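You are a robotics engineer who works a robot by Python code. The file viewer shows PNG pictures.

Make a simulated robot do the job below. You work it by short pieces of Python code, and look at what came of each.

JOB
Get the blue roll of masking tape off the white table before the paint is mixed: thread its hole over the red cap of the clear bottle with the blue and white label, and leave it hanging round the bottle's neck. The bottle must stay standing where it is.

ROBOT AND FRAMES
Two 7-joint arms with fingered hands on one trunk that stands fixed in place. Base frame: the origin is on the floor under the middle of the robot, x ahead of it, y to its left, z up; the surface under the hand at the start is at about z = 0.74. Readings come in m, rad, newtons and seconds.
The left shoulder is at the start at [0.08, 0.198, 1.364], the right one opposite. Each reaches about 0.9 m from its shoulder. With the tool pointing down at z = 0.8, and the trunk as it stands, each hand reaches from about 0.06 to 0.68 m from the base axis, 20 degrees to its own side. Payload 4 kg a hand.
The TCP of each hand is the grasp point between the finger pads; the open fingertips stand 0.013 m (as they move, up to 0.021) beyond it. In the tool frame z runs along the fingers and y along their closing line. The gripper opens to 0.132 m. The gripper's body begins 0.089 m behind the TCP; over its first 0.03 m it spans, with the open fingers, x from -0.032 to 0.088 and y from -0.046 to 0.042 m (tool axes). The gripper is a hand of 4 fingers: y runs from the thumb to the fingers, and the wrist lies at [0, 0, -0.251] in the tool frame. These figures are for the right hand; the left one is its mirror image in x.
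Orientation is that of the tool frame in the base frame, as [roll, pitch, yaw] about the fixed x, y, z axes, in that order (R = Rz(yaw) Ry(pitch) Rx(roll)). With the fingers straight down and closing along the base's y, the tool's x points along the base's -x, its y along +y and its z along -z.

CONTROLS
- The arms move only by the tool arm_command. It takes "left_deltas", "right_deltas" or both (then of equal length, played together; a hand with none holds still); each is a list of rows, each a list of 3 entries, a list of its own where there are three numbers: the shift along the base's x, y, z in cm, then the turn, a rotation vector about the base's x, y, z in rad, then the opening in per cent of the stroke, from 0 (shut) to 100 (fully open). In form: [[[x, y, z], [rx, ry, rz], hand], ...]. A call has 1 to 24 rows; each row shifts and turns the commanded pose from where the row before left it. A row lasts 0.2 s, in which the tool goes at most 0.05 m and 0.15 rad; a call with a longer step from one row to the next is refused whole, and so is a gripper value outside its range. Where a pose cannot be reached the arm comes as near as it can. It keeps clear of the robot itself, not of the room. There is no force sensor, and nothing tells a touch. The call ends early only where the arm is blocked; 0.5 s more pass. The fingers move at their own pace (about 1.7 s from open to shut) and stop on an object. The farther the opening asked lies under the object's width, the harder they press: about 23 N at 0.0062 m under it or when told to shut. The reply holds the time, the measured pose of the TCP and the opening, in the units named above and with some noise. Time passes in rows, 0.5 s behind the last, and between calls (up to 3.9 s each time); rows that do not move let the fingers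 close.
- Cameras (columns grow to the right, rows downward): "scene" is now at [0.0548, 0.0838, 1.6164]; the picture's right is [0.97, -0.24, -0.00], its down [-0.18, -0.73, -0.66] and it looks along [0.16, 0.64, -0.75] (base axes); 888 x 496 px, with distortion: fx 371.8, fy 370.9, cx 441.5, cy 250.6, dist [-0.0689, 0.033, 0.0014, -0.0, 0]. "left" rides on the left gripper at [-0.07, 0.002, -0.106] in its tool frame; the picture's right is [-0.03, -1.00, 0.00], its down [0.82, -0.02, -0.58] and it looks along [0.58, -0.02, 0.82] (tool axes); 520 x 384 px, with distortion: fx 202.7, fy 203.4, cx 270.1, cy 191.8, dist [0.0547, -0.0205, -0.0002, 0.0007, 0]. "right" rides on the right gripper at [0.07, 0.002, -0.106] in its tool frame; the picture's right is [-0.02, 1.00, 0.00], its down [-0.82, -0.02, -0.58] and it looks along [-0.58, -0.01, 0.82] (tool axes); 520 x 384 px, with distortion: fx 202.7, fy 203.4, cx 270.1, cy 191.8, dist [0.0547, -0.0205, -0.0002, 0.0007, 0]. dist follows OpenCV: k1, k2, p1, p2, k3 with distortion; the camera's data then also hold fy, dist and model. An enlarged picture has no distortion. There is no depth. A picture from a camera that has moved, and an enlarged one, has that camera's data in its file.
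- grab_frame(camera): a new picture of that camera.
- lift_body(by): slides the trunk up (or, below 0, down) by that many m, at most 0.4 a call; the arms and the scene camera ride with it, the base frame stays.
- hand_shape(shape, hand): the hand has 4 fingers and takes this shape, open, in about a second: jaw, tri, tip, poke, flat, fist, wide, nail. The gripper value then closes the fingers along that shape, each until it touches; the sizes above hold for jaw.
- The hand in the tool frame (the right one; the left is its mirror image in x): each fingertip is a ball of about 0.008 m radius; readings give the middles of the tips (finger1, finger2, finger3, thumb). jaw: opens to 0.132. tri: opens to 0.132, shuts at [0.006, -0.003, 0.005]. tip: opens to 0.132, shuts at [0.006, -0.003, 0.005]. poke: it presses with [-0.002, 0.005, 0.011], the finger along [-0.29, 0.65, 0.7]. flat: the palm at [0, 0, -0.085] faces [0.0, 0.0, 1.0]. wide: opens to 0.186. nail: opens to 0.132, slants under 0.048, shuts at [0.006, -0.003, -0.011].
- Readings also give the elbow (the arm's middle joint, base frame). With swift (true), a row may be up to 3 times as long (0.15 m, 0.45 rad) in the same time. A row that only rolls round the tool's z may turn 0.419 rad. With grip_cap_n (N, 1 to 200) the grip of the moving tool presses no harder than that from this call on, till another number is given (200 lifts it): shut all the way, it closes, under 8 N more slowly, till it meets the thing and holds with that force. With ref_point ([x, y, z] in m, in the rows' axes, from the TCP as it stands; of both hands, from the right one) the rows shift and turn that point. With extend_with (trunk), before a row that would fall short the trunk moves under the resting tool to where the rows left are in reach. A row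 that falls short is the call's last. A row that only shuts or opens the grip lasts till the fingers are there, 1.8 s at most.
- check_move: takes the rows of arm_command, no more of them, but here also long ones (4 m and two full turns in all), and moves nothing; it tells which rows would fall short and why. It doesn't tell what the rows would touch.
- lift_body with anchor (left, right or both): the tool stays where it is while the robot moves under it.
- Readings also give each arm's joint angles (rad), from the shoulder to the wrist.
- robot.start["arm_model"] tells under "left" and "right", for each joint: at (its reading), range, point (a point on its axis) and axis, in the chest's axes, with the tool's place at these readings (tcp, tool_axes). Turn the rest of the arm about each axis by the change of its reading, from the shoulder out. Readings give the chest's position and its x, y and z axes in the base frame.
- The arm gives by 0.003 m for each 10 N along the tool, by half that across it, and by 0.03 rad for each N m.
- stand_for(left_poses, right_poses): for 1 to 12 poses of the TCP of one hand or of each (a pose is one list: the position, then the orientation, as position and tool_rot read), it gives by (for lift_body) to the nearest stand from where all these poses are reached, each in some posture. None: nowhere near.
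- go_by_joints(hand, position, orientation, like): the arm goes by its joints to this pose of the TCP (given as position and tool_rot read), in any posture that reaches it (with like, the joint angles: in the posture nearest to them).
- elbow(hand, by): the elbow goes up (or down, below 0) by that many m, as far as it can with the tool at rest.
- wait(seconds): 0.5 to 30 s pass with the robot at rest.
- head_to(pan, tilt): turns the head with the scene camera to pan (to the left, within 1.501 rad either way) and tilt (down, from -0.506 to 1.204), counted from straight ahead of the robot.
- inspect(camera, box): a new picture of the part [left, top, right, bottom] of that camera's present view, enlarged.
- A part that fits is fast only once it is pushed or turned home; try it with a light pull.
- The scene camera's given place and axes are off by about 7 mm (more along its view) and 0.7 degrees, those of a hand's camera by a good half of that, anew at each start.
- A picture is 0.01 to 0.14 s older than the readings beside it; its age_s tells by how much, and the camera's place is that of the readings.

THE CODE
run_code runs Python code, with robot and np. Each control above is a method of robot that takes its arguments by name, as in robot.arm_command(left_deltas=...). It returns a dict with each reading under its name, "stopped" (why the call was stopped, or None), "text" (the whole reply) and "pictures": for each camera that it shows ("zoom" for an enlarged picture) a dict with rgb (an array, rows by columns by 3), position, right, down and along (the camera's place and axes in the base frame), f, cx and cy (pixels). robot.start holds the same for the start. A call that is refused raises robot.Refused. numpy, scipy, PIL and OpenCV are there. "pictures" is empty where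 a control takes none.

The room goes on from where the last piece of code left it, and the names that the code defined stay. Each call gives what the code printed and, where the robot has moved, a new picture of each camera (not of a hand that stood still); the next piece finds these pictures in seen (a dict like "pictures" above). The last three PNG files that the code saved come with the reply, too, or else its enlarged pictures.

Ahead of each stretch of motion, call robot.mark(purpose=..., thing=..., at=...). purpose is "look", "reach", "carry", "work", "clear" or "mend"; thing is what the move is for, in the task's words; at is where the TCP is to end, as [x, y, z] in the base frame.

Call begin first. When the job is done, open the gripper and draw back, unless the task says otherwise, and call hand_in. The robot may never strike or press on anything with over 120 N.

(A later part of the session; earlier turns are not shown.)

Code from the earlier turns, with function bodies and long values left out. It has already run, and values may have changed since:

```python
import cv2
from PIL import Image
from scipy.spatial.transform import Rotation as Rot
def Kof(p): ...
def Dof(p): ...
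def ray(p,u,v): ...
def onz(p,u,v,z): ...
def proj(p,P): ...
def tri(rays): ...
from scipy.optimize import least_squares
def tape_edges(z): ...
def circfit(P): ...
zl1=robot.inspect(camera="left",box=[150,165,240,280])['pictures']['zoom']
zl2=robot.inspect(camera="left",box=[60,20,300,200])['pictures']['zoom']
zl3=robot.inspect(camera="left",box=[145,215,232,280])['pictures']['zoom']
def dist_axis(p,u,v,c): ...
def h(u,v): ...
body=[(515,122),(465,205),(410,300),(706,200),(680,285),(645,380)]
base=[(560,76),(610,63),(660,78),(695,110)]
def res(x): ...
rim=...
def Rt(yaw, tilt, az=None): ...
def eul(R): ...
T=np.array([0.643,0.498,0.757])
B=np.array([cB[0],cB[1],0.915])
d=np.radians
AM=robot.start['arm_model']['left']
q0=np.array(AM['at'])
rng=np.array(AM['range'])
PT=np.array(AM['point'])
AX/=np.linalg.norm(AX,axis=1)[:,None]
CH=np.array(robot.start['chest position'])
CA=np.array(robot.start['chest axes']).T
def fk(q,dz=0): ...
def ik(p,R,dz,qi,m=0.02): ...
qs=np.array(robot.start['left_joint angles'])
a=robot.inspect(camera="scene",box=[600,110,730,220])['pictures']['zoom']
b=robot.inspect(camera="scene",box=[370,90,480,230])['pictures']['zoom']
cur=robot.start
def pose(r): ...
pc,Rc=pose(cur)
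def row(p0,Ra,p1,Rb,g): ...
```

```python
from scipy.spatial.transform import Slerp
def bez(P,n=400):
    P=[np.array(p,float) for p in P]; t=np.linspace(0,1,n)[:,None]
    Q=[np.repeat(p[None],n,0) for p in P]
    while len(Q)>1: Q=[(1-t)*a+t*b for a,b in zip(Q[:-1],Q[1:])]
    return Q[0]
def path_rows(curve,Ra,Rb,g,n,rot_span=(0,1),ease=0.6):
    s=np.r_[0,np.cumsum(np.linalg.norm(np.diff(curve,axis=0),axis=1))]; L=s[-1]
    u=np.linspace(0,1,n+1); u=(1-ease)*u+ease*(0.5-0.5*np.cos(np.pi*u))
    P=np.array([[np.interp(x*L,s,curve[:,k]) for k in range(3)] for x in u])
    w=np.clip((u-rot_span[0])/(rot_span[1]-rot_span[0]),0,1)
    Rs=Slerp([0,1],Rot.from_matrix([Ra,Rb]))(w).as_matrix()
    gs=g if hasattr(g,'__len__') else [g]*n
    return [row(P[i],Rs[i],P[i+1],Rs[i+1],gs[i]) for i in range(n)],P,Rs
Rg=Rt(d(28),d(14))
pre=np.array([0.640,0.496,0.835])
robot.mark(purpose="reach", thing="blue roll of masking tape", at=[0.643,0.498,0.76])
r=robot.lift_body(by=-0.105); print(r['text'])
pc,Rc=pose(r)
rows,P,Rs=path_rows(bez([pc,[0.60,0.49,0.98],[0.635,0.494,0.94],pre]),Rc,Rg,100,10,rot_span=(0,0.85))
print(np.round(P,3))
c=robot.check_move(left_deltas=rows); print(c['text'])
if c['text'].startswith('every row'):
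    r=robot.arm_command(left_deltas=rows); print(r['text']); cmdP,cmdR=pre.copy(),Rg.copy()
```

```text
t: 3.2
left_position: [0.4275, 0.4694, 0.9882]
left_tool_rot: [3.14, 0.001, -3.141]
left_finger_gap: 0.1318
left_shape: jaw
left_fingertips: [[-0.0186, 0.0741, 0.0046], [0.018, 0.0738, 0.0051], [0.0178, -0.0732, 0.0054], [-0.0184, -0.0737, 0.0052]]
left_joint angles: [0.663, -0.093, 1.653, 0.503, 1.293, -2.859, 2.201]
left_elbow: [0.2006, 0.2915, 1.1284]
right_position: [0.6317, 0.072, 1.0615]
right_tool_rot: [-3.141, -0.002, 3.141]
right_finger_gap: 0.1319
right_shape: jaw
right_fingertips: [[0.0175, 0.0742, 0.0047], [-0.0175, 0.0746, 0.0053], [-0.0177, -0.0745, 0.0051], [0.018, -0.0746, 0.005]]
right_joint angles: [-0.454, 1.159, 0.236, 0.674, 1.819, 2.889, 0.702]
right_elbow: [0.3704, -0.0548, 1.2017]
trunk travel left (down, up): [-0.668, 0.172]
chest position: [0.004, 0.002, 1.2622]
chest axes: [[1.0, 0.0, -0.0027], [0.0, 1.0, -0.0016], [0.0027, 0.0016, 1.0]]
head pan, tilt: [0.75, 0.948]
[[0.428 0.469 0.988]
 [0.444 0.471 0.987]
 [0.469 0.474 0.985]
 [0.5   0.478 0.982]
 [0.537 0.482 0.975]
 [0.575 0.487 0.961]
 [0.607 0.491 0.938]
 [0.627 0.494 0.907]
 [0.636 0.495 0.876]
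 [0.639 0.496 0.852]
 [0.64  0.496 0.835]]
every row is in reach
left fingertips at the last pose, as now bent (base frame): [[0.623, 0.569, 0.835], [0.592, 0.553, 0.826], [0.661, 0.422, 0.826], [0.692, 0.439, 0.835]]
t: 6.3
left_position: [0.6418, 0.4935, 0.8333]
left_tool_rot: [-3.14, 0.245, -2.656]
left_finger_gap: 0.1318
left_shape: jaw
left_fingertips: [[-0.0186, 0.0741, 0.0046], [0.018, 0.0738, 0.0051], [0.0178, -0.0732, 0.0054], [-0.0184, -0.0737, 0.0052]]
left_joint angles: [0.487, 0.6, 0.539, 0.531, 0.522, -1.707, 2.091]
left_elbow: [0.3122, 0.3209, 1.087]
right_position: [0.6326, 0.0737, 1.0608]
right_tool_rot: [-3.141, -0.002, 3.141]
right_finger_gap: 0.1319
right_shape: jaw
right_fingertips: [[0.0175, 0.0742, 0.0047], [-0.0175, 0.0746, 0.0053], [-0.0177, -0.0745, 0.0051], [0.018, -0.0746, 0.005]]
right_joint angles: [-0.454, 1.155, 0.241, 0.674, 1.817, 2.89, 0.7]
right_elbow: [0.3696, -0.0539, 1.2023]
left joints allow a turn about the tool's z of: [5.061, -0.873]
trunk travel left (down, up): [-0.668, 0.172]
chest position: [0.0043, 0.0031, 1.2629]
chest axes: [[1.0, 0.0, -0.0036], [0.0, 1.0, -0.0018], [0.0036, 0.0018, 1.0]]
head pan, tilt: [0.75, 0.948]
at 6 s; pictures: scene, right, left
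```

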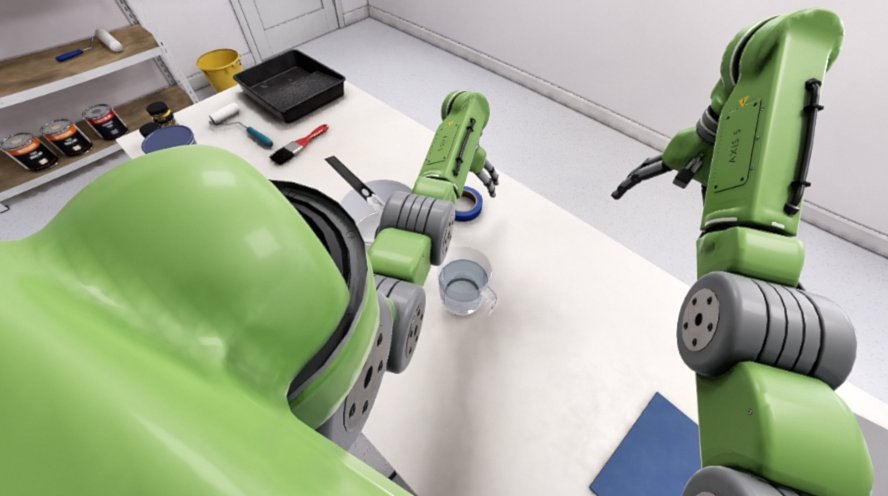

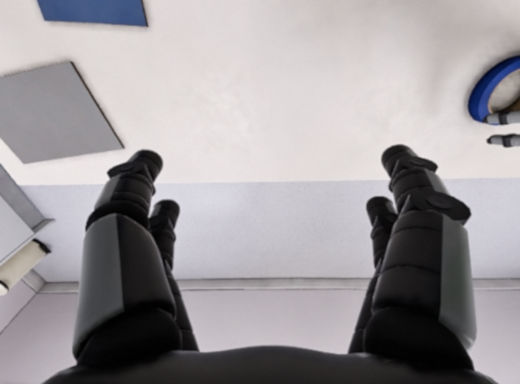

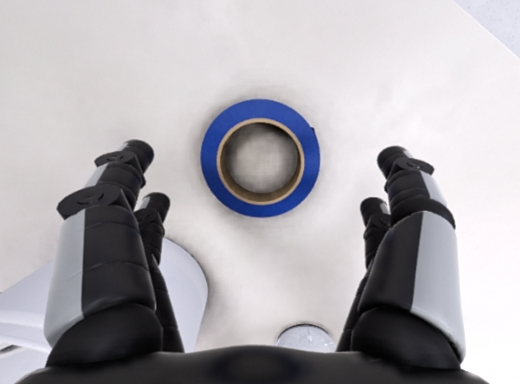

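```python
z3=robot.inspect(camera="left",box=[180,85,340,230])['pictures']['zoom']
Image.fromarray(z3['rgb']).save('z3.png')
o,i=tape_edges(z3)
print(z3['position'])
for zz in (0.755,0.76,0.765,0.77,0.775):
    P=np.array([onz(z3,u,v,zz) for u,v in i[::3]]); Po=np.array([onz(z3,u,v,zz) for u,v in o[::3]])
    print(zz,circfit(P),circfit(Po))
# fingertip check
pl=seen['left']; pc,Rc=pose(r)
tips=np.array(r['left_fingertips'])@Rc.T+pc
print(proj(pl,tips))
im=cv2.resize(pl['rgb'],None,fx=3,fy=3,interpolation=cv2.INTER_CUBIC)
for t in tips:
    # outline of 8 mm ball
    dv=t-pl['position'];dv/=np.linalg.norm(dv);e1=np.cross(dv,[1,0,0]);e1/=np.linalg.norm(e1);e2=np.cross(dv,e1)
    for a in np.linspace(0,2*np.pi,40):
        u,v=proj(pl,t+0.008*(np.cos(a)*e1+np.sin(a)*e2))[0]
        cv2.circle(im,(int((u+.5)*3),int((v+.5)*3)),1,(255,0,0),-1)
Image.fromarray(im[250:850,200:1400]).save('tips.png')
# paddle end
ps=seen['scene']
print('paddle end',tri([ray(ps,331,158),ray(zl2,*h(80,475))]))
print('can',onz(ps,168,140,0.86))
```

```text
[0.6771 0.516  0.9521]
0.755 (array([0.63116897, 0.49954512]), np.float64(0.043368193267097725), np.float64(0.00010654514129261086)) (array([0.63139467, 0.4994479 ]), np.float64(0.058715859297057554), np.float64(0.0001941059334452171))
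0.76 (array([0.63233415, 0.49996255]), np.float64(0.042268036157325675), np.float64(0.00010384232187879845)) (array([0.63255411, 0.49986779]), np.float64(0.057226365149487576), np.float64(0.00018918188642733232))
0.765 (array([0.63349932, 0.50037997]), np.float64(0.04116787904755926), np.float64(0.00010113950246497994)) (array([0.63371356, 0.50028768]), np.float64(0.055736871001928256), np.float64(0.00018425783940944224))
0.77 (array([0.63466449, 0.5007974 ]), np.float64(0.04006772193778819), np.float64(9.843668305116102e-05)) (array([0.634873  , 0.50070757]), np.float64(0.05424737685435999), np.float64(0.000179333792391552))
0.775 (array([0.63582966, 0.50121482]), np.float64(0.03896756482801386), np.float64(9.573386363734629e-05)) (array([0.63603245, 0.50112746]), np.float64(0.0527578827067915), np.float64(0.00017440974537365797))
[[143.93201528 150.52976939]
 [163.12841403 200.81840274]
 [378.01923887 204.52649574]
 [400.04133444 156.19390803]]
paddle end (array([0.40562484, 0.70329057, 0.94161059]), [np.float64(0.005684105130619567), np.float64(0.005684105130619677)])
can [0.18315605 1.20014543 0.86      ]
at 6 s; pictures: z3.png, tips.png
```

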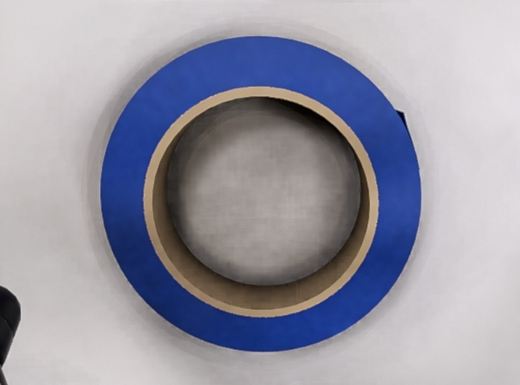

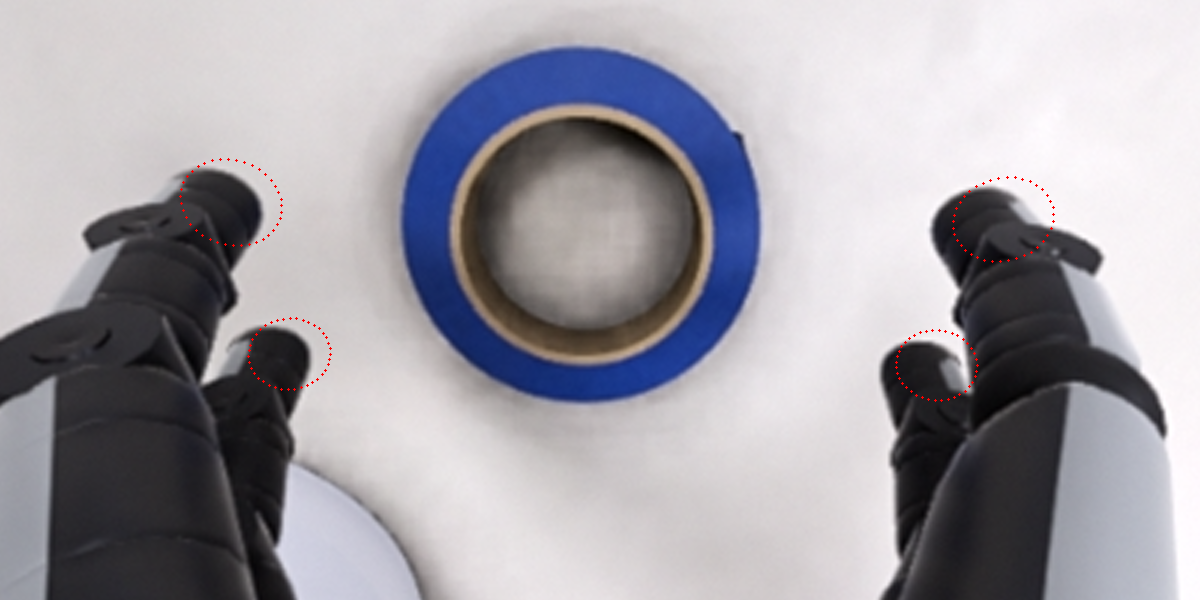

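```python
G=np.array([0.6378,0.4965,0.7605])
pc,Rc=pose(r)
fr=[0,0.25,0.6,0.86,0.97,1.0]
fxy=[0,0.5,0.9,1,1,1]
P=np.array([np.r_[pc[:2]+(G-pc)[:2]*b,pc[2]+(G-pc)[2]*a] for a,b in zip(fr,fxy)])
rows=[row(P[i],Rc,P[i+1],Rc,100) for i in range(5)]+[[[0,0,0],[0,0,0],70]]
c=robot.check_move(left_deltas=rows); print(c['text'])
if c['text'].startswith('every row'):
    robot.mark(purpose="reach", thing="blue roll of masking tape", at=G.tolist())
    r=robot.arm_command(left_deltas=rows,grip_cap_n=16); print(r['text'])
    pc,Rc=pose(r); print(np.array(r['left_fingertips'])@Rc.T+pc)
```

```text
every row is in reach
left fingertips at the last pose, as now bent (base frame): [[0.619, 0.572, 0.762], [0.588, 0.556, 0.754], [0.657, 0.425, 0.753], [0.688, 0.442, 0.762]]
t: 9.5
left_position: [0.6364, 0.4985, 0.7622]
left_tool_rot: [-3.14, 0.245, -2.656]
left_finger_gap: 0.0893
left_shape: jaw
left_fingertips: [[-0.0178, 0.0547, 0.0046], [0.0176, 0.054, 0.0057], [0.0175, -0.0543, 0.0041], [-0.0191, -0.0542, 0.0056]]
left_joint angles: [0.497, 0.696, 0.321, 0.452, 0.421, -1.449, 1.976]
left_elbow: [0.3197, 0.3262, 1.0763]
right_position: [0.6325, 0.0737, 1.0607]
right_tool_rot: [-3.141, -0.002, 3.141]
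right_finger_gap: 0.1319
right_shape: jaw
right_fingertips: [[0.0175, 0.0742, 0.0047], [-0.0175, 0.0746, 0.0053], [-0.0177, -0.0745, 0.0051], [0.018, -0.0746, 0.005]]
right_joint angles: [-0.454, 1.155, 0.241, 0.674, 1.817, 2.89, 0.7]
right_elbow: [0.3696, -0.0539, 1.2023]
left joints allow a turn about the tool's z of: [4.887, -1.047]
trunk travel left (down, up): [-0.668, 0.172]
chest position: [0.0042, 0.0031, 1.2629]
chest axes: [[1.0, 0.0, -0.0036], [0.0, 1.0, -0.0018], [0.0036, 0.0018, 1.0]]
head pan, tilt: [0.75, 0.948]
[[0.62715083 0.55546043 0.76197036]
 [0.59734131 0.53893527 0.7523178 ]
 [0.64759277 0.44300191 0.7540616 ]
 [0.67927138 0.45983035 0.76148381]]
at 10 s; pictures: scene, left
```

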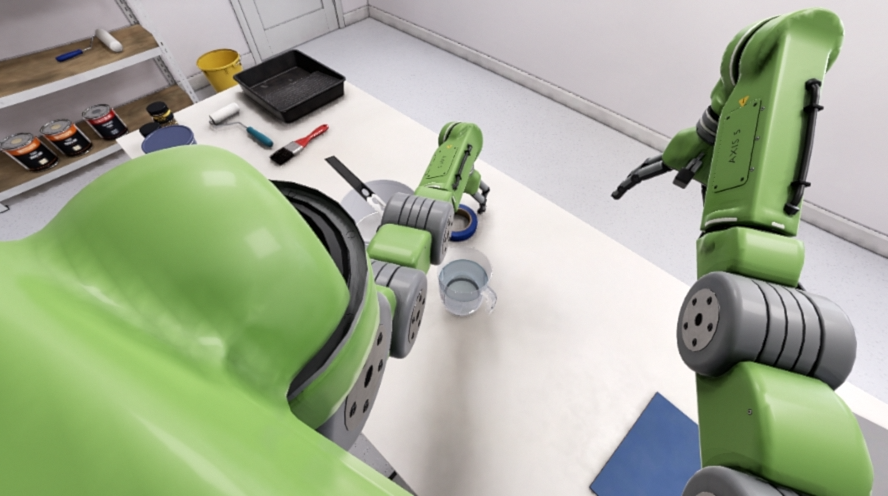

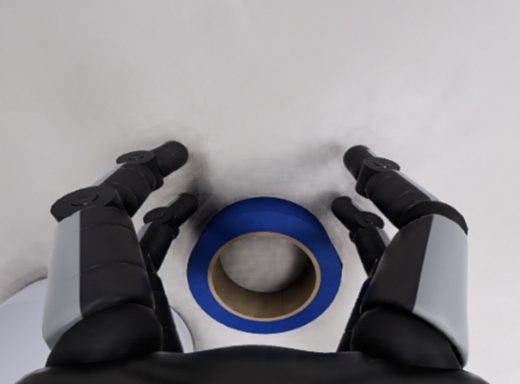

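```python
z4=robot.inspect(camera="left",box=[130,130,400,345])['pictures']['zoom']
Image.fromarray(z4['rgb']).resize((1040,770),Image.LANCZOS).save('z4.png')
o,i=tape_edges(z4)
for zz in (0.755,0.76,0.765,0.77,0.775):
    P=np.array([onz(z4,u,v,zz) for u,v in i[::3]])
    print(zz,circfit(P))
z5=robot.inspect(camera="scene",box=[410,160,530,260])['pictures']['zoom']
Image.fromarray(z5['rgb']).save('z5.png')
z6=robot.inspect(camera="right",box=[400,20,520,170])['pictures']['zoom']
Image.fromarray(z6['rgb']).resize((1040,770),Image.LANCZOS).save('z6.png')
```

```text
0.755 (array([0.56235386, 0.46253277]), np.float64(0.045081650843646376), np.float64(0.00017783946368701598))
0.76 (array([0.56673957, 0.46479846]), np.float64(0.043301174901952635), np.float64(0.00017081578818594942))
0.765 (array([0.57112528, 0.46706415]), np.float64(0.041520698960262635), np.float64(0.0001637921126848795))
0.77 (array([0.57551098, 0.46932984]), np.float64(0.03974022301856639), np.float64(0.00015676843718381552))
0.775 (array([0.57989669, 0.47159552]), np.float64(0.03795974707687692), np.float64(0.0001497447616827484))
at 10 s; pictures: z4.png, z5.png, z6.png
```

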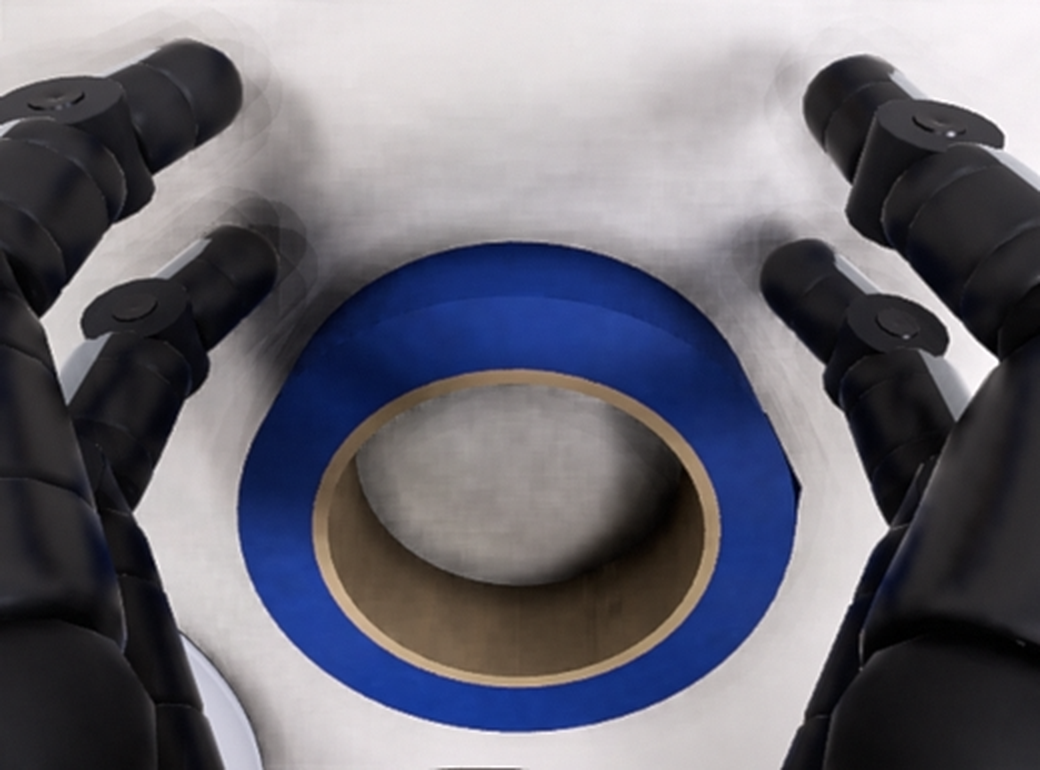

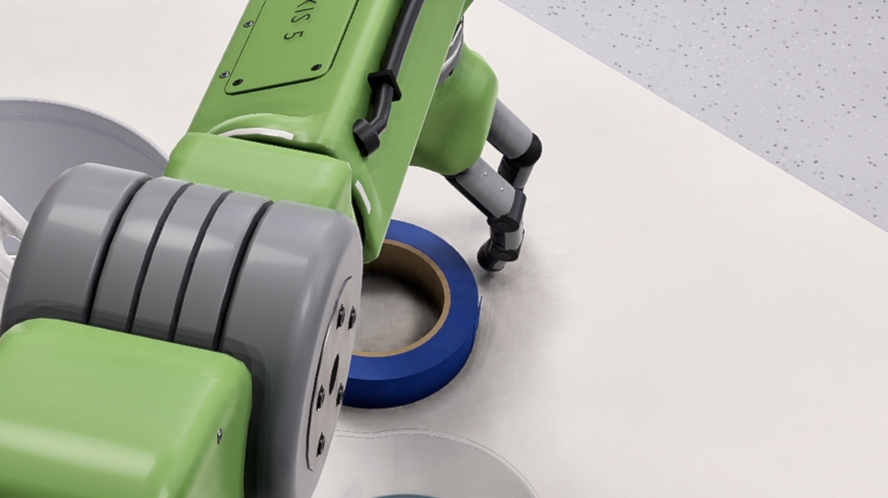

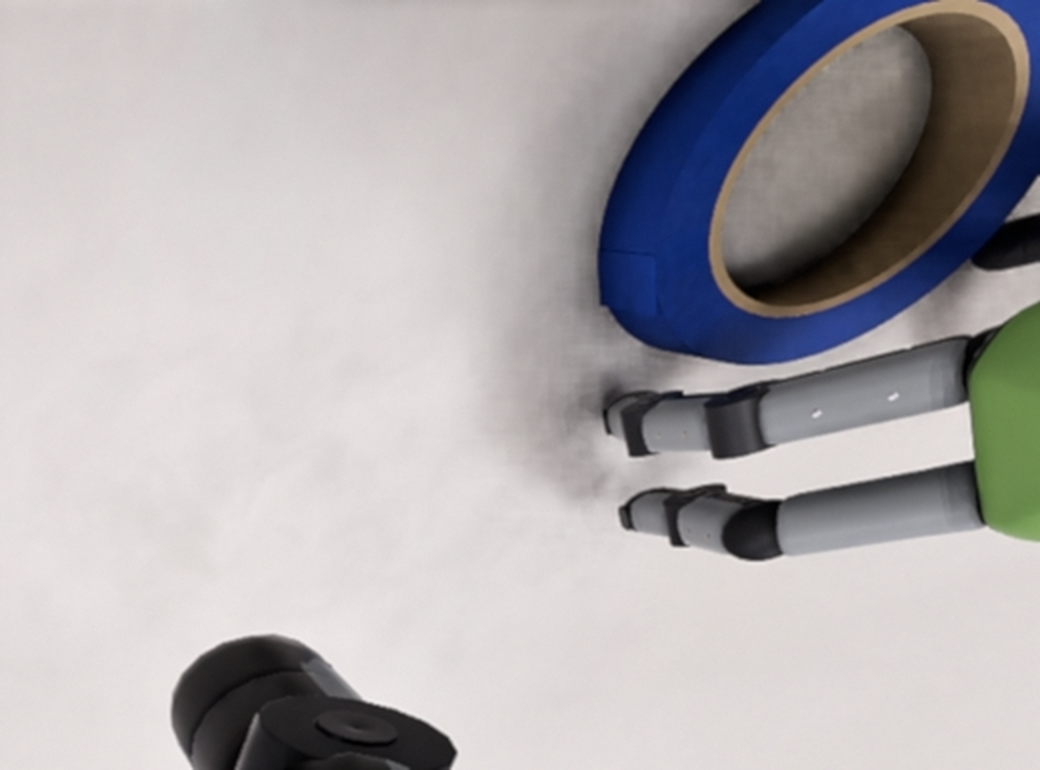

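```python
def corr(p):
    q=dict(p); q['position']=np.array(p['position'])+0.0043*np.array(p['right'])-0.0022*np.array(p['down']); return q
for zz in (0.762,0.764,0.766):
    print(zz,circfit(np.array([onz(corr(z4),u,v,zz) for u,v in i[::3]])), circfit(np.array([onz(corr(z3),u,v,zz) for u,v in tape_edges(z3)[1][::3]])))
# hole's bottom edge in z4 -> table height
bot=[(357,470),(385,530),(440,570),(520,586),(600,570),(660,525)]
top=[(330,520),(360,600),(430,655),(520,677),(610,655),(680,595),(703,520),(520,384),(400,415),(640,420)]
ct=circfit(np.array([onz(corr(z4),*h(*q),0.764) for q in top]));print('top hole',ct)
for zz in (0.736,0.74,0.744):
    print(zz,[round(np.linalg.norm(onz(corr(z4),*h(*q),zz)[:2]-ct[0]),4) for q in bot])
ps=seen['scene']
zb=robot.inspect(camera="scene",box=[315,140,435,260])['pictures']['zoom']
im=zb['rgb'].copy()
for zz,col in ((0.87,(255,0,0)),(0.89,(0,0,255))):
    c,rr,_=circfit(np.array([onz(corr(zl2),*h(*q),zz) for q in rim]));print(zz,c,rr)
    for a in np.linspace(0,6.28,80):
        u,v=proj(zb,[c[0]+rr*np.cos(a),c[1]+rr*np.sin(a),zz])[0]; cv2.circle(im,(int(u),int(v)),1,col,-1)
Image.fromarray(im).save('zb.png')
im=cv2.resize(seen['left']['rgb'],None,fx=2,fy=2,interpolation=cv2.INTER_CUBIC)
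pc,Rc=pose(r);tips=np.array(r['left_fingertips'])@Rc.T+pc;pl=corr(seen['left'])
for t in tips:
    dv=t-pl['position'];dv/=np.linalg.norm(dv);e1=np.cross(dv,[1,0,0]);e1/=np.linalg.norm(e1);e2=np.cross(dv,e1)
    for a in np.linspace(0,2*np.pi,30):
        u,v=proj(pl,t+0.008*(np.cos(a)*e1+np.sin(a)*e2))[0]
        cv2.circle(im,(int((u+.5)*2),int((v+.5)*2)),1,(255,0,0),-1)
Image.fromarray(im).save('tips.png')
```

```text
0.762 (array([0.57306383, 0.46329976]), np.float64(0.04231277929244162), np.float64(0.00016691673520504436)) (array([0.63686794, 0.49743331]), np.float64(0.041659451247349835), np.float64(0.00010234717623546173))
0.764 (array([0.57481811, 0.46420604]), np.float64(0.04160058891576983), np.float64(0.00016410726500461903)) (array([0.63733401, 0.49760028]), np.float64(0.0412193884034407), np.float64(0.00010126604846993292))
0.766 (array([0.57657239, 0.46511231]), np.float64(0.04088839853908565), np.float64(0.00016129779480418714)) (array([0.63780008, 0.49776725]), np.float64(0.040779325559529685), np.float64(0.00010018492070441184))
top hole (array([0.57535105, 0.46417371]), np.float64(0.03758444241669555), np.float64(0.0004896259974005656))
0.736 [np.float64(0.0396), np.float64(0.0412), np.float64(0.0422), np.float64(0.0422), np.float64(0.042), np.float64(0.0412)]
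0.74 [np.float64(0.0381), np.float64(0.0383), np.float64(0.0382), np.float64(0.0379), np.float64(0.0382), np.float64(0.0385)]
0.744 [np.float64(0.0369), np.float64(0.0356), np.float64(0.0343), np.float64(0.0335), np.float64(0.0344), np.float64(0.0361)]
0.87 [0.40984529 0.55324001] 0.09632911309000933
0.89 [0.41539379 0.54798796] 0.09045938918954702
at 10 s; pictures: zb.png, tips.png
```

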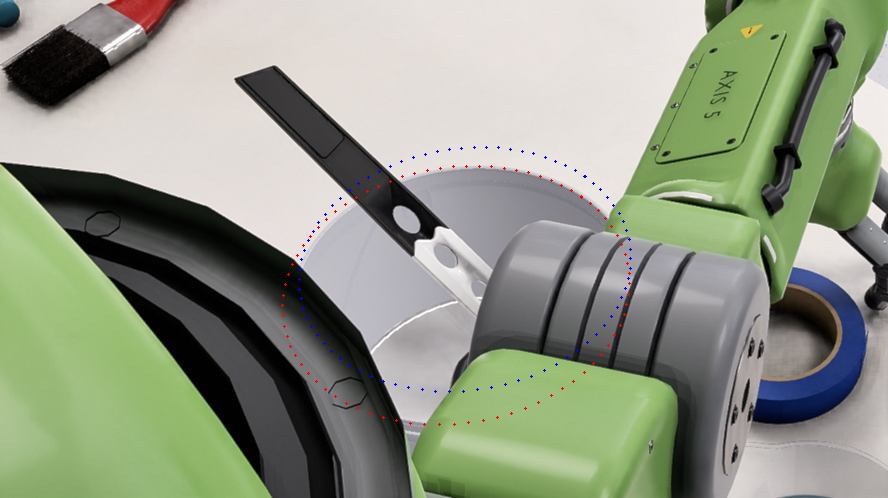

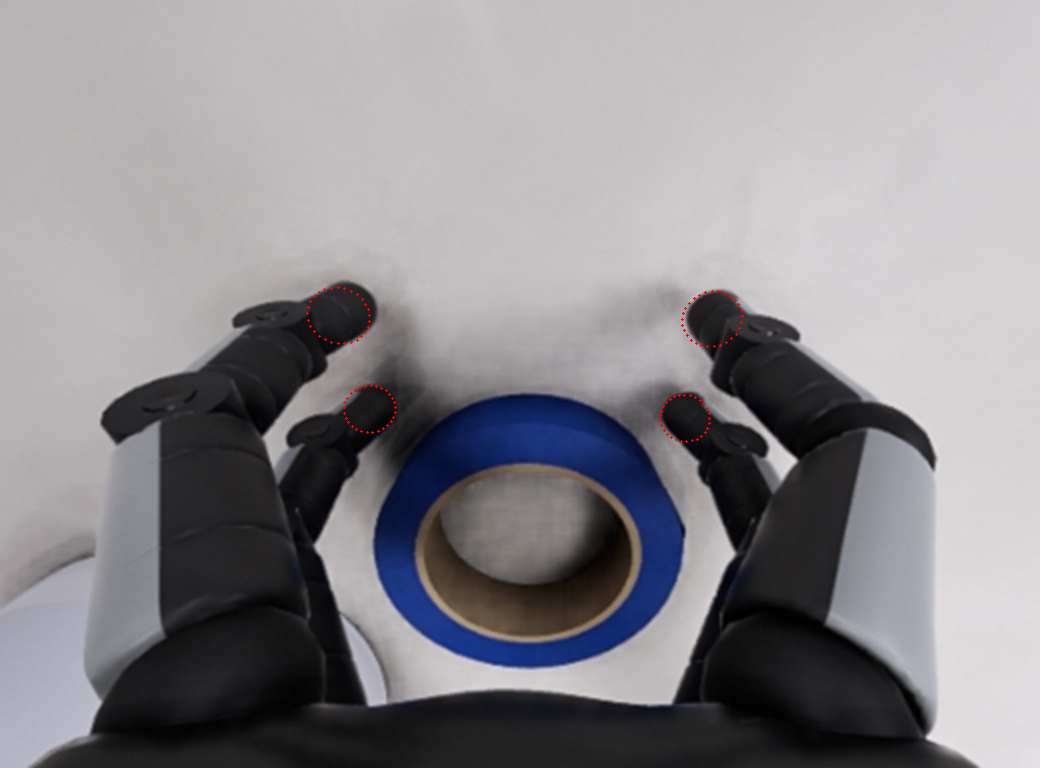

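```python
T2=np.array([0.5755,0.4645,0.761]); Rg2=Rt(d(12),0)
pc,Rc=pose(r)
u=np.array([0,0.02,0.10,0.28,0.52,0.76,0.93,1.0])
lift=np.array([0,0.003,0.005,0.006,0.006,0.004,0.002,0])
P=pc+(T2-pc)*u[:,None]+np.c_[0*u,0*u,lift]
Rs=Slerp([0,1],Rot.from_matrix([Rc,Rg2]))(u).as_matrix()
tips_o=np.array(robot.start['left_fingertips'])
for p,R in zip(P,Rs):
    t=tips_o@R.T+p
    print(np.round(np.linalg.norm(t[:,:2]-T2[:2],axis=1)-0.064,4),np.round(t[:,2].min(),4))
rows=[row(P[k],Rs[k],P[k+1],Rs[k+1],100) for k in range(len(u)-1)]
c=robot.check_move(left_deltas=rows); print(c['text'])
if c['text'].startswith('every row'):
    robot.mark(purpose="mend", thing="blue roll of masking tape", at=T2.tolist())
    r=robot.arm_command(left_deltas=rows); print(r['text'])
```

```text
[0.0528 0.0285 0.0255 0.0504] 0.7528
[0.052  0.028  0.0244 0.0491] 0.7558
[0.0486 0.0259 0.02   0.044 ] 0.7578
[0.0411 0.0216 0.0118 0.0333] 0.759
[0.0312 0.017  0.0054 0.0216] 0.7596
[0.0215 0.0137 0.0053 0.0141] 0.7584
[0.015  0.0123 0.009  0.012 ] 0.7572
[0.0124 0.012  0.0113 0.012 ] 0.7556
every row is in reach
left fingertips at the last pose, as now bent (base frame): [[0.582, 0.521, 0.757], [0.547, 0.513, 0.757], [0.57, 0.408, 0.756], [0.605, 0.415, 0.756]]
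t: 11.4
left_position: [0.5753, 0.464, 0.7616]
left_tool_rot: [3.141, 0.0, -2.932]
left_finger_gap: 0.1315
left_shape: jaw
left_fingertips: [[-0.0181, 0.0747, 0.0045], [0.0183, 0.0744, 0.0049], [0.0182, -0.0741, 0.0045], [-0.0178, -0.0742, 0.0053]]
left_joint angles: [0.494, 0.581, 0.494, 0.426, 0.565, -1.808, 1.85]
left_elbow: [0.3076, 0.32, 1.0719]
right_position: [0.6322, 0.0736, 1.0609]
right_tool_rot: [-3.141, -0.002, 3.141]
right_finger_gap: 0.1319
right_shape: jaw
right_fingertips: [[0.0175, 0.0742, 0.0047], [-0.0175, 0.0746, 0.0053], [-0.0177, -0.0745, 0.0051], [0.018, -0.0746, 0.005]]
right_joint angles: [-0.454, 1.155, 0.239, 0.674, 1.819, 2.89, 0.702]
right_elbow: [0.3696, -0.0539, 1.2023]
left joints allow a turn about the tool's z of: [4.887, -1.222]
trunk travel left (down, up): [-0.668, 0.172]
chest position: [0.0038, 0.0029, 1.263]
chest axes: [[1.0, 0.0, -0.0033], [0.0, 1.0, -0.0017], [0.0033, 0.0017, 1.0]]
head pan, tilt: [0.75, 0.948]
at 11 s; pictures: scene, left
```

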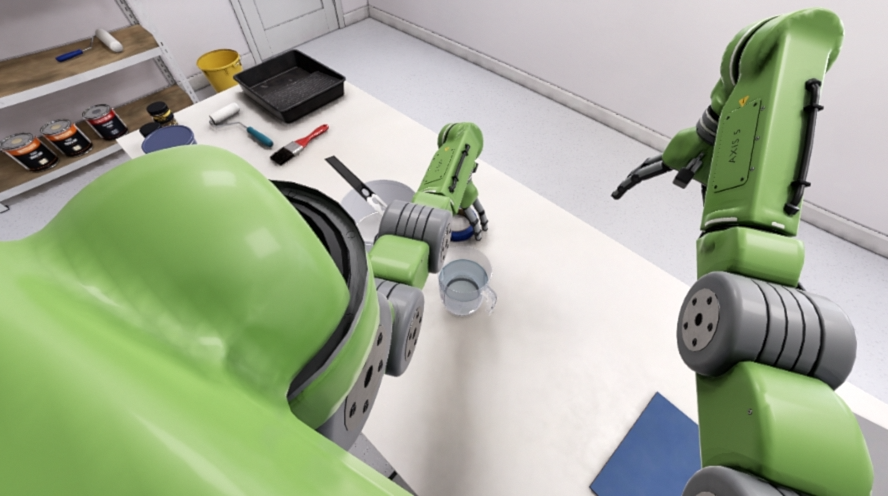

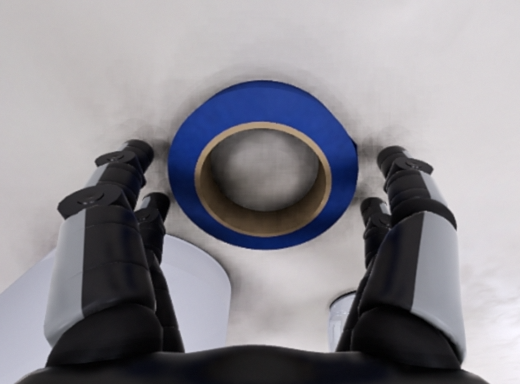

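```python
def tape_in_hand(box=[150,65,375,265],zs_=(0.765,)):
    zz_=robot.inspect(camera="left",box=box)['pictures']['zoom']
    o,i=tape_edges(zz_); pc,Rc=pose(r)
    for z_ in zs_:
        c,rad,sd=circfit(np.array([onz(corr(zz_),u,v,z_) for u,v in i[::3]]))
        print(z_,c,round(rad,4),round(sd,4),'in tool',np.round(Rc.T@(np.r_[c,z_]-pc),4))
    return zz_
z7=tape_in_hand(zs_=(0.763,0.765,0.767))
Image.fromarray(z7['rgb']).resize((1040,770),Image.LANCZOS).save('z7.png')
pc,Rc=pose(r); print(z7['position'], pc+Rc@np.array([-0.07,0.002,-0.106]))
```

```text
0.763 [0.57453183 0.46494425] 0.042 0.0001 in tool [ 0.0006  0.0011 -0.0014]
0.765 [0.57590678 0.46518117] 0.0412 0.0001 in tool [-0.0008  0.001  -0.0034]
0.767 [0.57728172 0.4654181 ] 0.0404 0.0001 in tool [-0.0022  0.001  -0.0054]
[0.6431 0.481  0.868 ] [0.64336505 0.48045909 0.86760117]
at 11 s; pictures: z7.png
```

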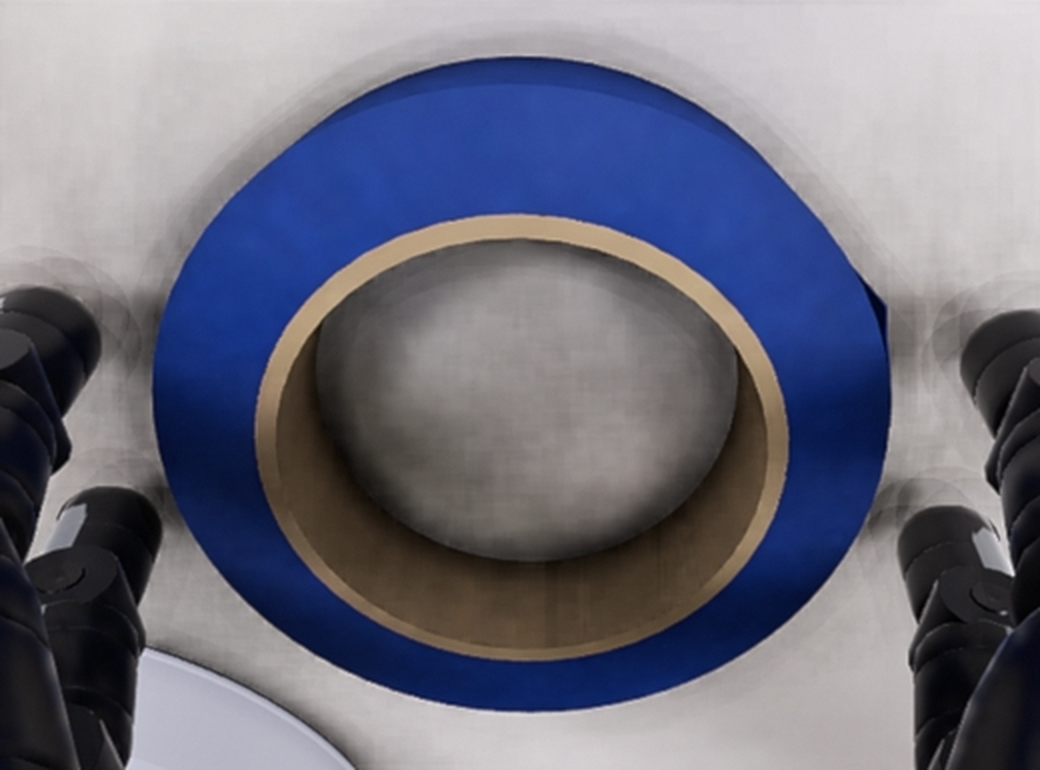

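```python
robot.mark(purpose="mend", thing="blue roll of masking tape", at=T2.tolist())
r=robot.arm_command(left_deltas=[[[0,0,0],[0,0,0],78]],grip_cap_n=7.5); print(r['text'])
z7=tape_in_hand(zs_=(0.763,0.765,0.767))
Image.fromarray(z7['rgb']).resize((1040,770),Image.LANCZOS).save('z7.png')
```

```text
t: 12.9
left_position: [0.5754, 0.4641, 0.7612]
left_tool_rot: [3.141, 0.0, -2.93]
left_finger_gap: 0.1033
left_shape: jaw
left_fingertips: [[-0.0183, 0.0583, 0.0057], [0.0186, 0.0582, 0.0055], [0.0183, -0.0596, 0.0055], [-0.0187, -0.0586, 0.0058]]
left_joint angles: [0.494, 0.583, 0.492, 0.426, 0.567, -1.808, 1.852]
left_elbow: [0.306, 0.3204, 1.0738]
right_position: [0.6325, 0.0737, 1.0606]
right_tool_rot: [-3.141, -0.002, 3.141]
right_finger_gap: 0.1319
right_shape: jaw
right_fingertips: [[0.0175, 0.0742, 0.0047], [-0.0175, 0.0746, 0.0053], [-0.0177, -0.0745, 0.0051], [0.018, -0.0746, 0.005]]
right_joint angles: [-0.454, 1.155, 0.239, 0.674, 1.819, 2.89, 0.702]
right_elbow: [0.3696, -0.0539, 1.2023]
left joints allow a turn about the tool's z of: [4.887, -1.222]
trunk travel left (down, up): [-0.668, 0.172]
chest position: [0.0042, 0.0031, 1.2629]
chest axes: [[1.0, 0.0, -0.0036], [0.0, 1.0, -0.0018], [0.0036, 0.0018, 1.0]]
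head pan, tilt: [0.75, 0.948]
0.763 [0.57484877 0.46332023] 0.042 0.0001 in tool [ 0.0007 -0.0006 -0.0018]
0.765 [0.57622814 0.4635956 ] 0.0412 0.0001 in tool [-0.0007 -0.0007 -0.0038]
0.767 [0.57760751 0.46387098] 0.0404 0.0001 in tool [-0.0021 -0.0007 -0.0058]
at 13 s; pictures: scene, left, z7.png
```

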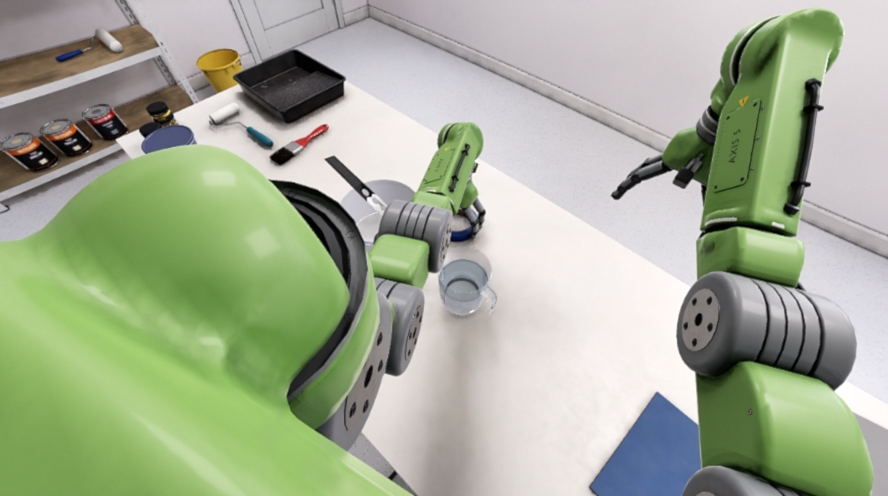

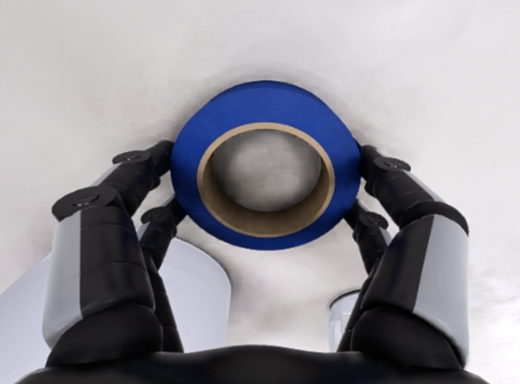

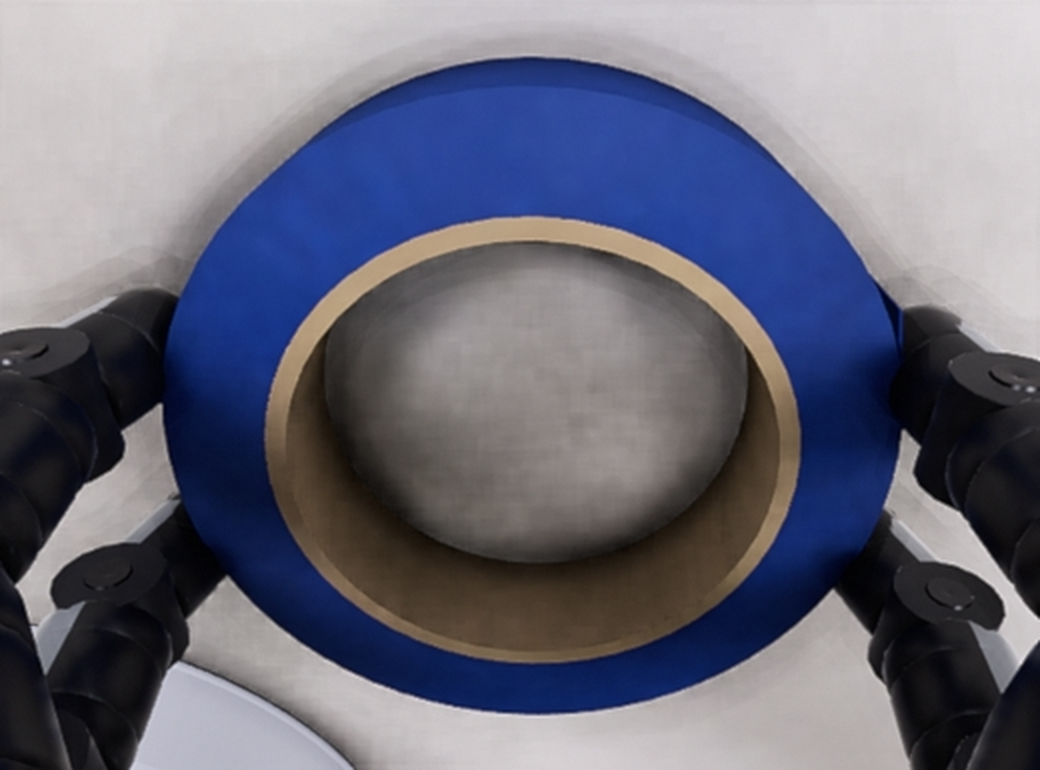

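```python
r=robot.arm_command(left_deltas=[[[0,0,0],[0,0,0],75]],grip_cap_n=7.5)
print(r['t'],r['left_position'],r['left_finger_gap'],r['left_fingertips'])
z7=tape_in_hand(zs_=(0.765,))
```

```text
13.3 [0.5754, 0.4641, 0.7612] 0.1007 [[-0.0182, 0.057, 0.0054], [0.0177, 0.0566, 0.0062], [0.0182, -0.0575, 0.0059], [-0.0184, -0.057, 0.006]]
0.765 [0.57565725 0.46329274] 0.0411 0.0001 in tool [-0.0001 -0.0008 -0.0038]
at 13 s; pictures: scene, 073_zoom.png
```

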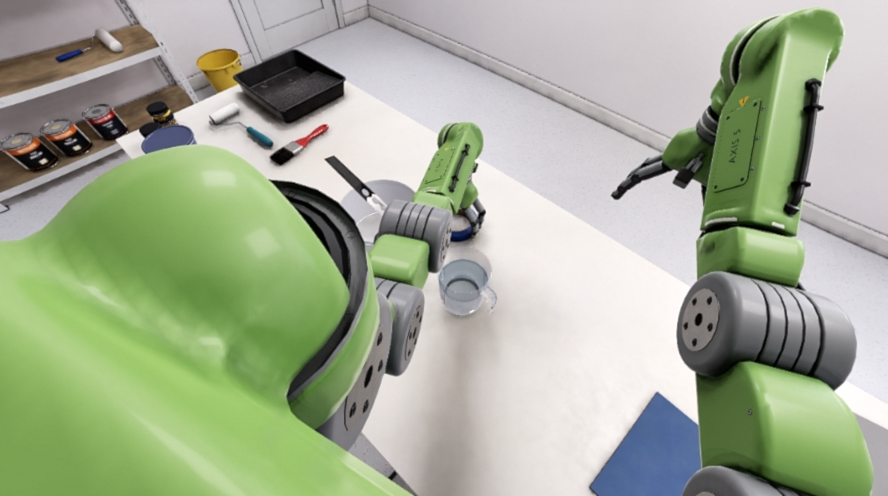

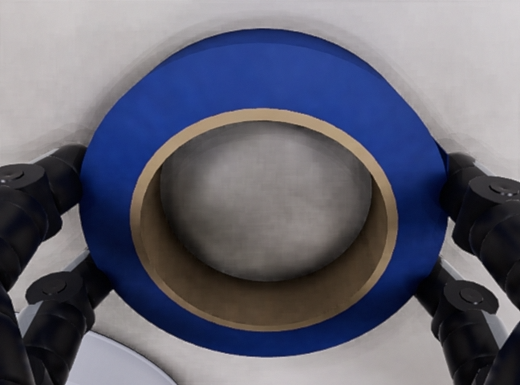

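```python
robot.mark(purpose="carry", thing="blue roll of masking tape", at=[0.575,0.464,0.866])
r=robot.lift_body(by=0.105)
print(r['text'])
pc,Rc=pose(r)
z7=tape_in_hand(zs_=(pc[2]+0.002,pc[2]+0.004,pc[2]+0.006))
Image.fromarray(z7['rgb']).resize((1040,770),Image.LANCZOS).save('z7.png')
```

```text
t: 15.1
left_position: [0.577, 0.465, 0.8654]
left_tool_rot: [3.141, -0.002, -2.932]
left_finger_gap: 0.1006
left_shape: jaw
left_fingertips: [[-0.0182, 0.057, 0.0054], [0.0177, 0.0566, 0.0062], [0.0182, -0.0575, 0.0059], [-0.0184, -0.057, 0.006]]
left_joint angles: [0.494, 0.572, 0.538, 0.391, 0.567, -1.81, 1.852]
left_elbow: [0.309, 0.3212, 1.1797]
right_position: [0.6332, 0.0734, 1.1652]
right_tool_rot: [-3.141, -0.004, 3.141]
right_finger_gap: 0.1319
right_shape: jaw
right_fingertips: [[0.0175, 0.0742, 0.0047], [-0.0175, 0.0746, 0.0053], [-0.0177, -0.0745, 0.0051], [0.018, -0.0746, 0.005]]
right_joint angles: [-0.454, 1.15, 0.291, 0.621, 1.84, 2.868, 0.723]
right_elbow: [0.3715, -0.0562, 1.3058]
trunk travel left (down, up): [-0.773, 0.067]
chest position: [0.0056, 0.002, 1.3614]
chest axes: [[1.0, 0.0, -0.0037], [0.0, 1.0, -0.0019], [0.0037, 0.0019, 1.0]]
head pan, tilt: [0.75, 0.948]
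0.8674 [0.57518164 0.46389098] 0.0417 0.0001 in tool [ 0.002  -0.0007 -0.002 ]
0.8694 [0.57656339 0.46415935] 0.0409 0.0001 in tool [ 0.0006 -0.0007 -0.004 ]
0.8714 [0.57794513 0.46442772] 0.04 0.0001 in tool [-0.0008 -0.0008 -0.006 ]
at 15 s; pictures: scene, right, left, z7.png
```

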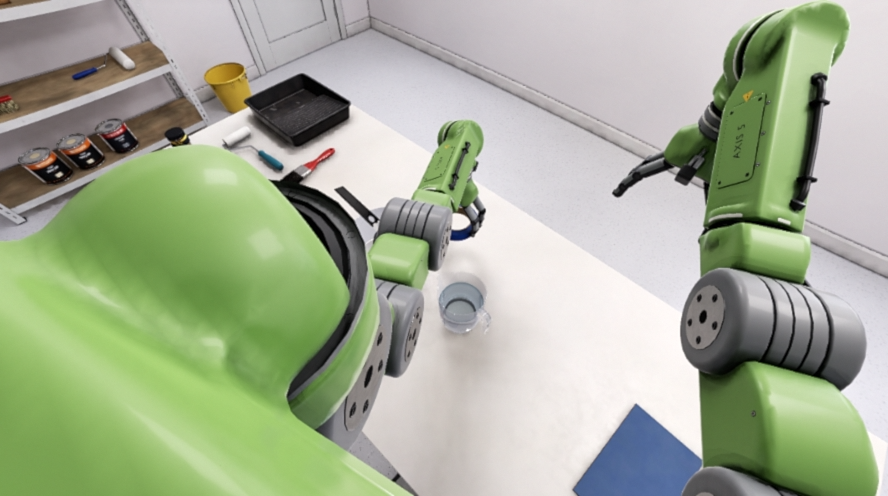

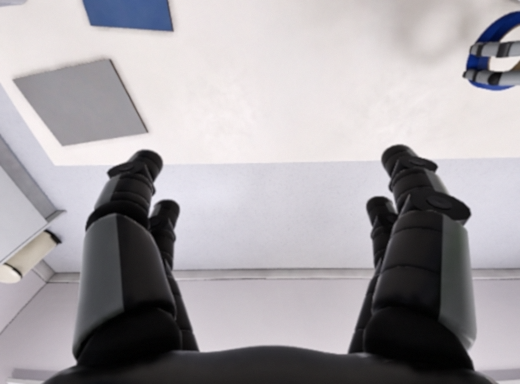

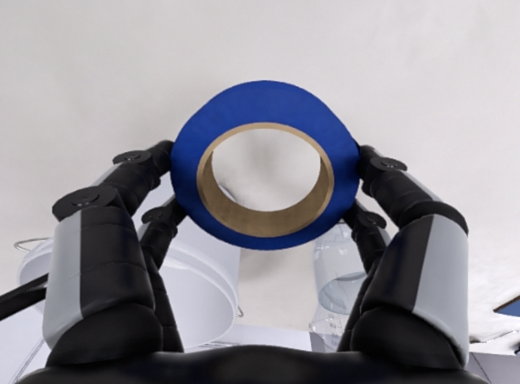

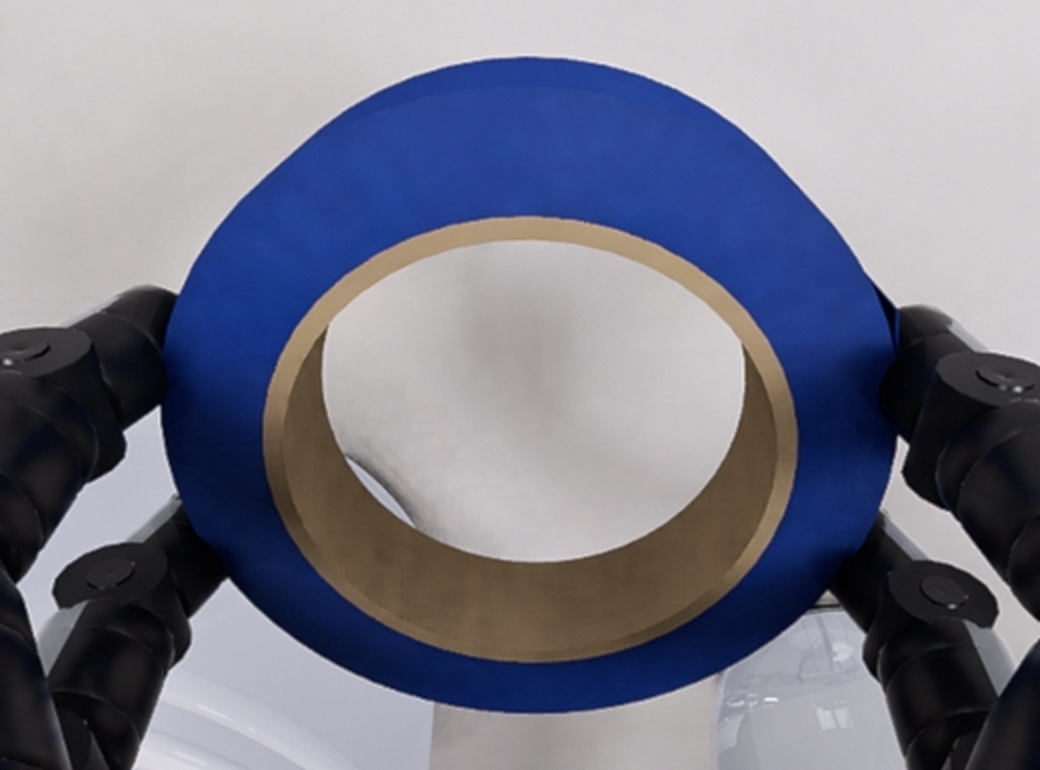

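```python
zl1c=corr(zl1)
def res(x):
    c=x[:2];rr=x[2]
    return [dist_axis(zl1c,*h(*q),c)[0]-rr for q in body]+[np.linalg.norm(onz(zl1c,*h(*q),0.745)[:2]-c)-rr for q in base]
s=least_squares(res,[0.2,0.62,0.04]);print(s.x); cB=s.x[:2]
print('cap top',dist_axis(corr(zl3),*h(360,597),cB))
A=np.array([cB[0],cB[1],1.03]); Rb=Rt(d(58),0)
pc,Rc=pose(r)
rows,P,Rs=path_rows(bez([pc,[pc[0],pc[1],1.04],[0.43,0.57,1.045],A]),Rc,Rb,75,18,rot_span=(0.12,1),ease=0.75)
print(np.round(P,3)); print(max(np.linalg.norm(x[0]) for x in rows))
c=robot.check_move(left_deltas=rows); print(c['text'])
if c['text'].startswith('every row'):
    robot.mark(purpose="carry", thing="blue roll of masking tape", at=A.tolist())
    r=robot.arm_command(left_deltas=rows); print(r['text'])
```

```text
[0.19126915 0.62112275 0.0389625 ]
cap top (np.float64(0.0008209983716840521), np.float64(0.984724894503785))
[[0.577 0.465 0.865]
 [0.577 0.465 0.875]
 [0.576 0.466 0.891]
 [0.573 0.468 0.912]
 [0.566 0.472 0.937]
 [0.553 0.481 0.964]
 [0.531 0.493 0.988]
 [0.503 0.509 1.007]
 [0.47  0.526 1.02 ]
 [0.434 0.542 1.028]
 [0.397 0.558 1.033]
 [0.36  0.572 1.035]
 [0.325 0.585 1.035]
 [0.292 0.595 1.035]
 [0.262 0.604 1.034]
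 [0.237 0.61  1.033]
 [0.216 0.615 1.032]
 [0.201 0.619 1.031]
 [0.191 0.621 1.03 ]]
4.048528643616619
every row is in reach
left fingertips at the last pose, as now bent (base frame): [[0.151, 0.666, 1.026], [0.132, 0.635, 1.026], [0.229, 0.575, 1.026], [0.248, 0.607, 1.026]]
t: 19.2
left_position: [0.1906, 0.6198, 1.0308]
left_tool_rot: [3.136, -0.001, -2.125]
left_finger_gap: 0.1004
left_shape: jaw
left_fingertips: [[-0.0182, 0.057, 0.0054], [0.0177, 0.0566, 0.0062], [0.0182, -0.0575, 0.0059], [-0.0183, -0.0572, 0.0052]]
left_joint angles: [1.319, -0.216, 1.686, 0.443, 0.951, -2.459, 2.22]
left_elbow: [0.1144, 0.3297, 1.2174]
right_position: [0.6321, 0.0719, 1.1665]
right_tool_rot: [-3.141, -0.002, 3.141]
right_finger_gap: 0.1319
right_shape: jaw
right_fingertips: [[0.0175, 0.0742, 0.0047], [-0.0175, 0.0746, 0.0053], [-0.0177, -0.0745, 0.0051], [0.018, -0.0746, 0.005]]
right_joint angles: [-0.452, 1.155, 0.281, 0.625, 1.845, 2.862, 0.726]
right_elbow: [0.3715, -0.0562, 1.3058]
left joints allow a turn about the tool's z of: [5.411, -0.698]
trunk travel left (down, up): [-0.773, 0.067]
chest position: [0.0032, 0.0033, 1.3616]
chest axes: [[1.0, 0.0, -0.0021], [0.0, 1.0, -0.002], [0.0021, 0.002, 1.0]]
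head pan, tilt: [0.75, 0.948]
at 19 s; pictures: scene, left
```

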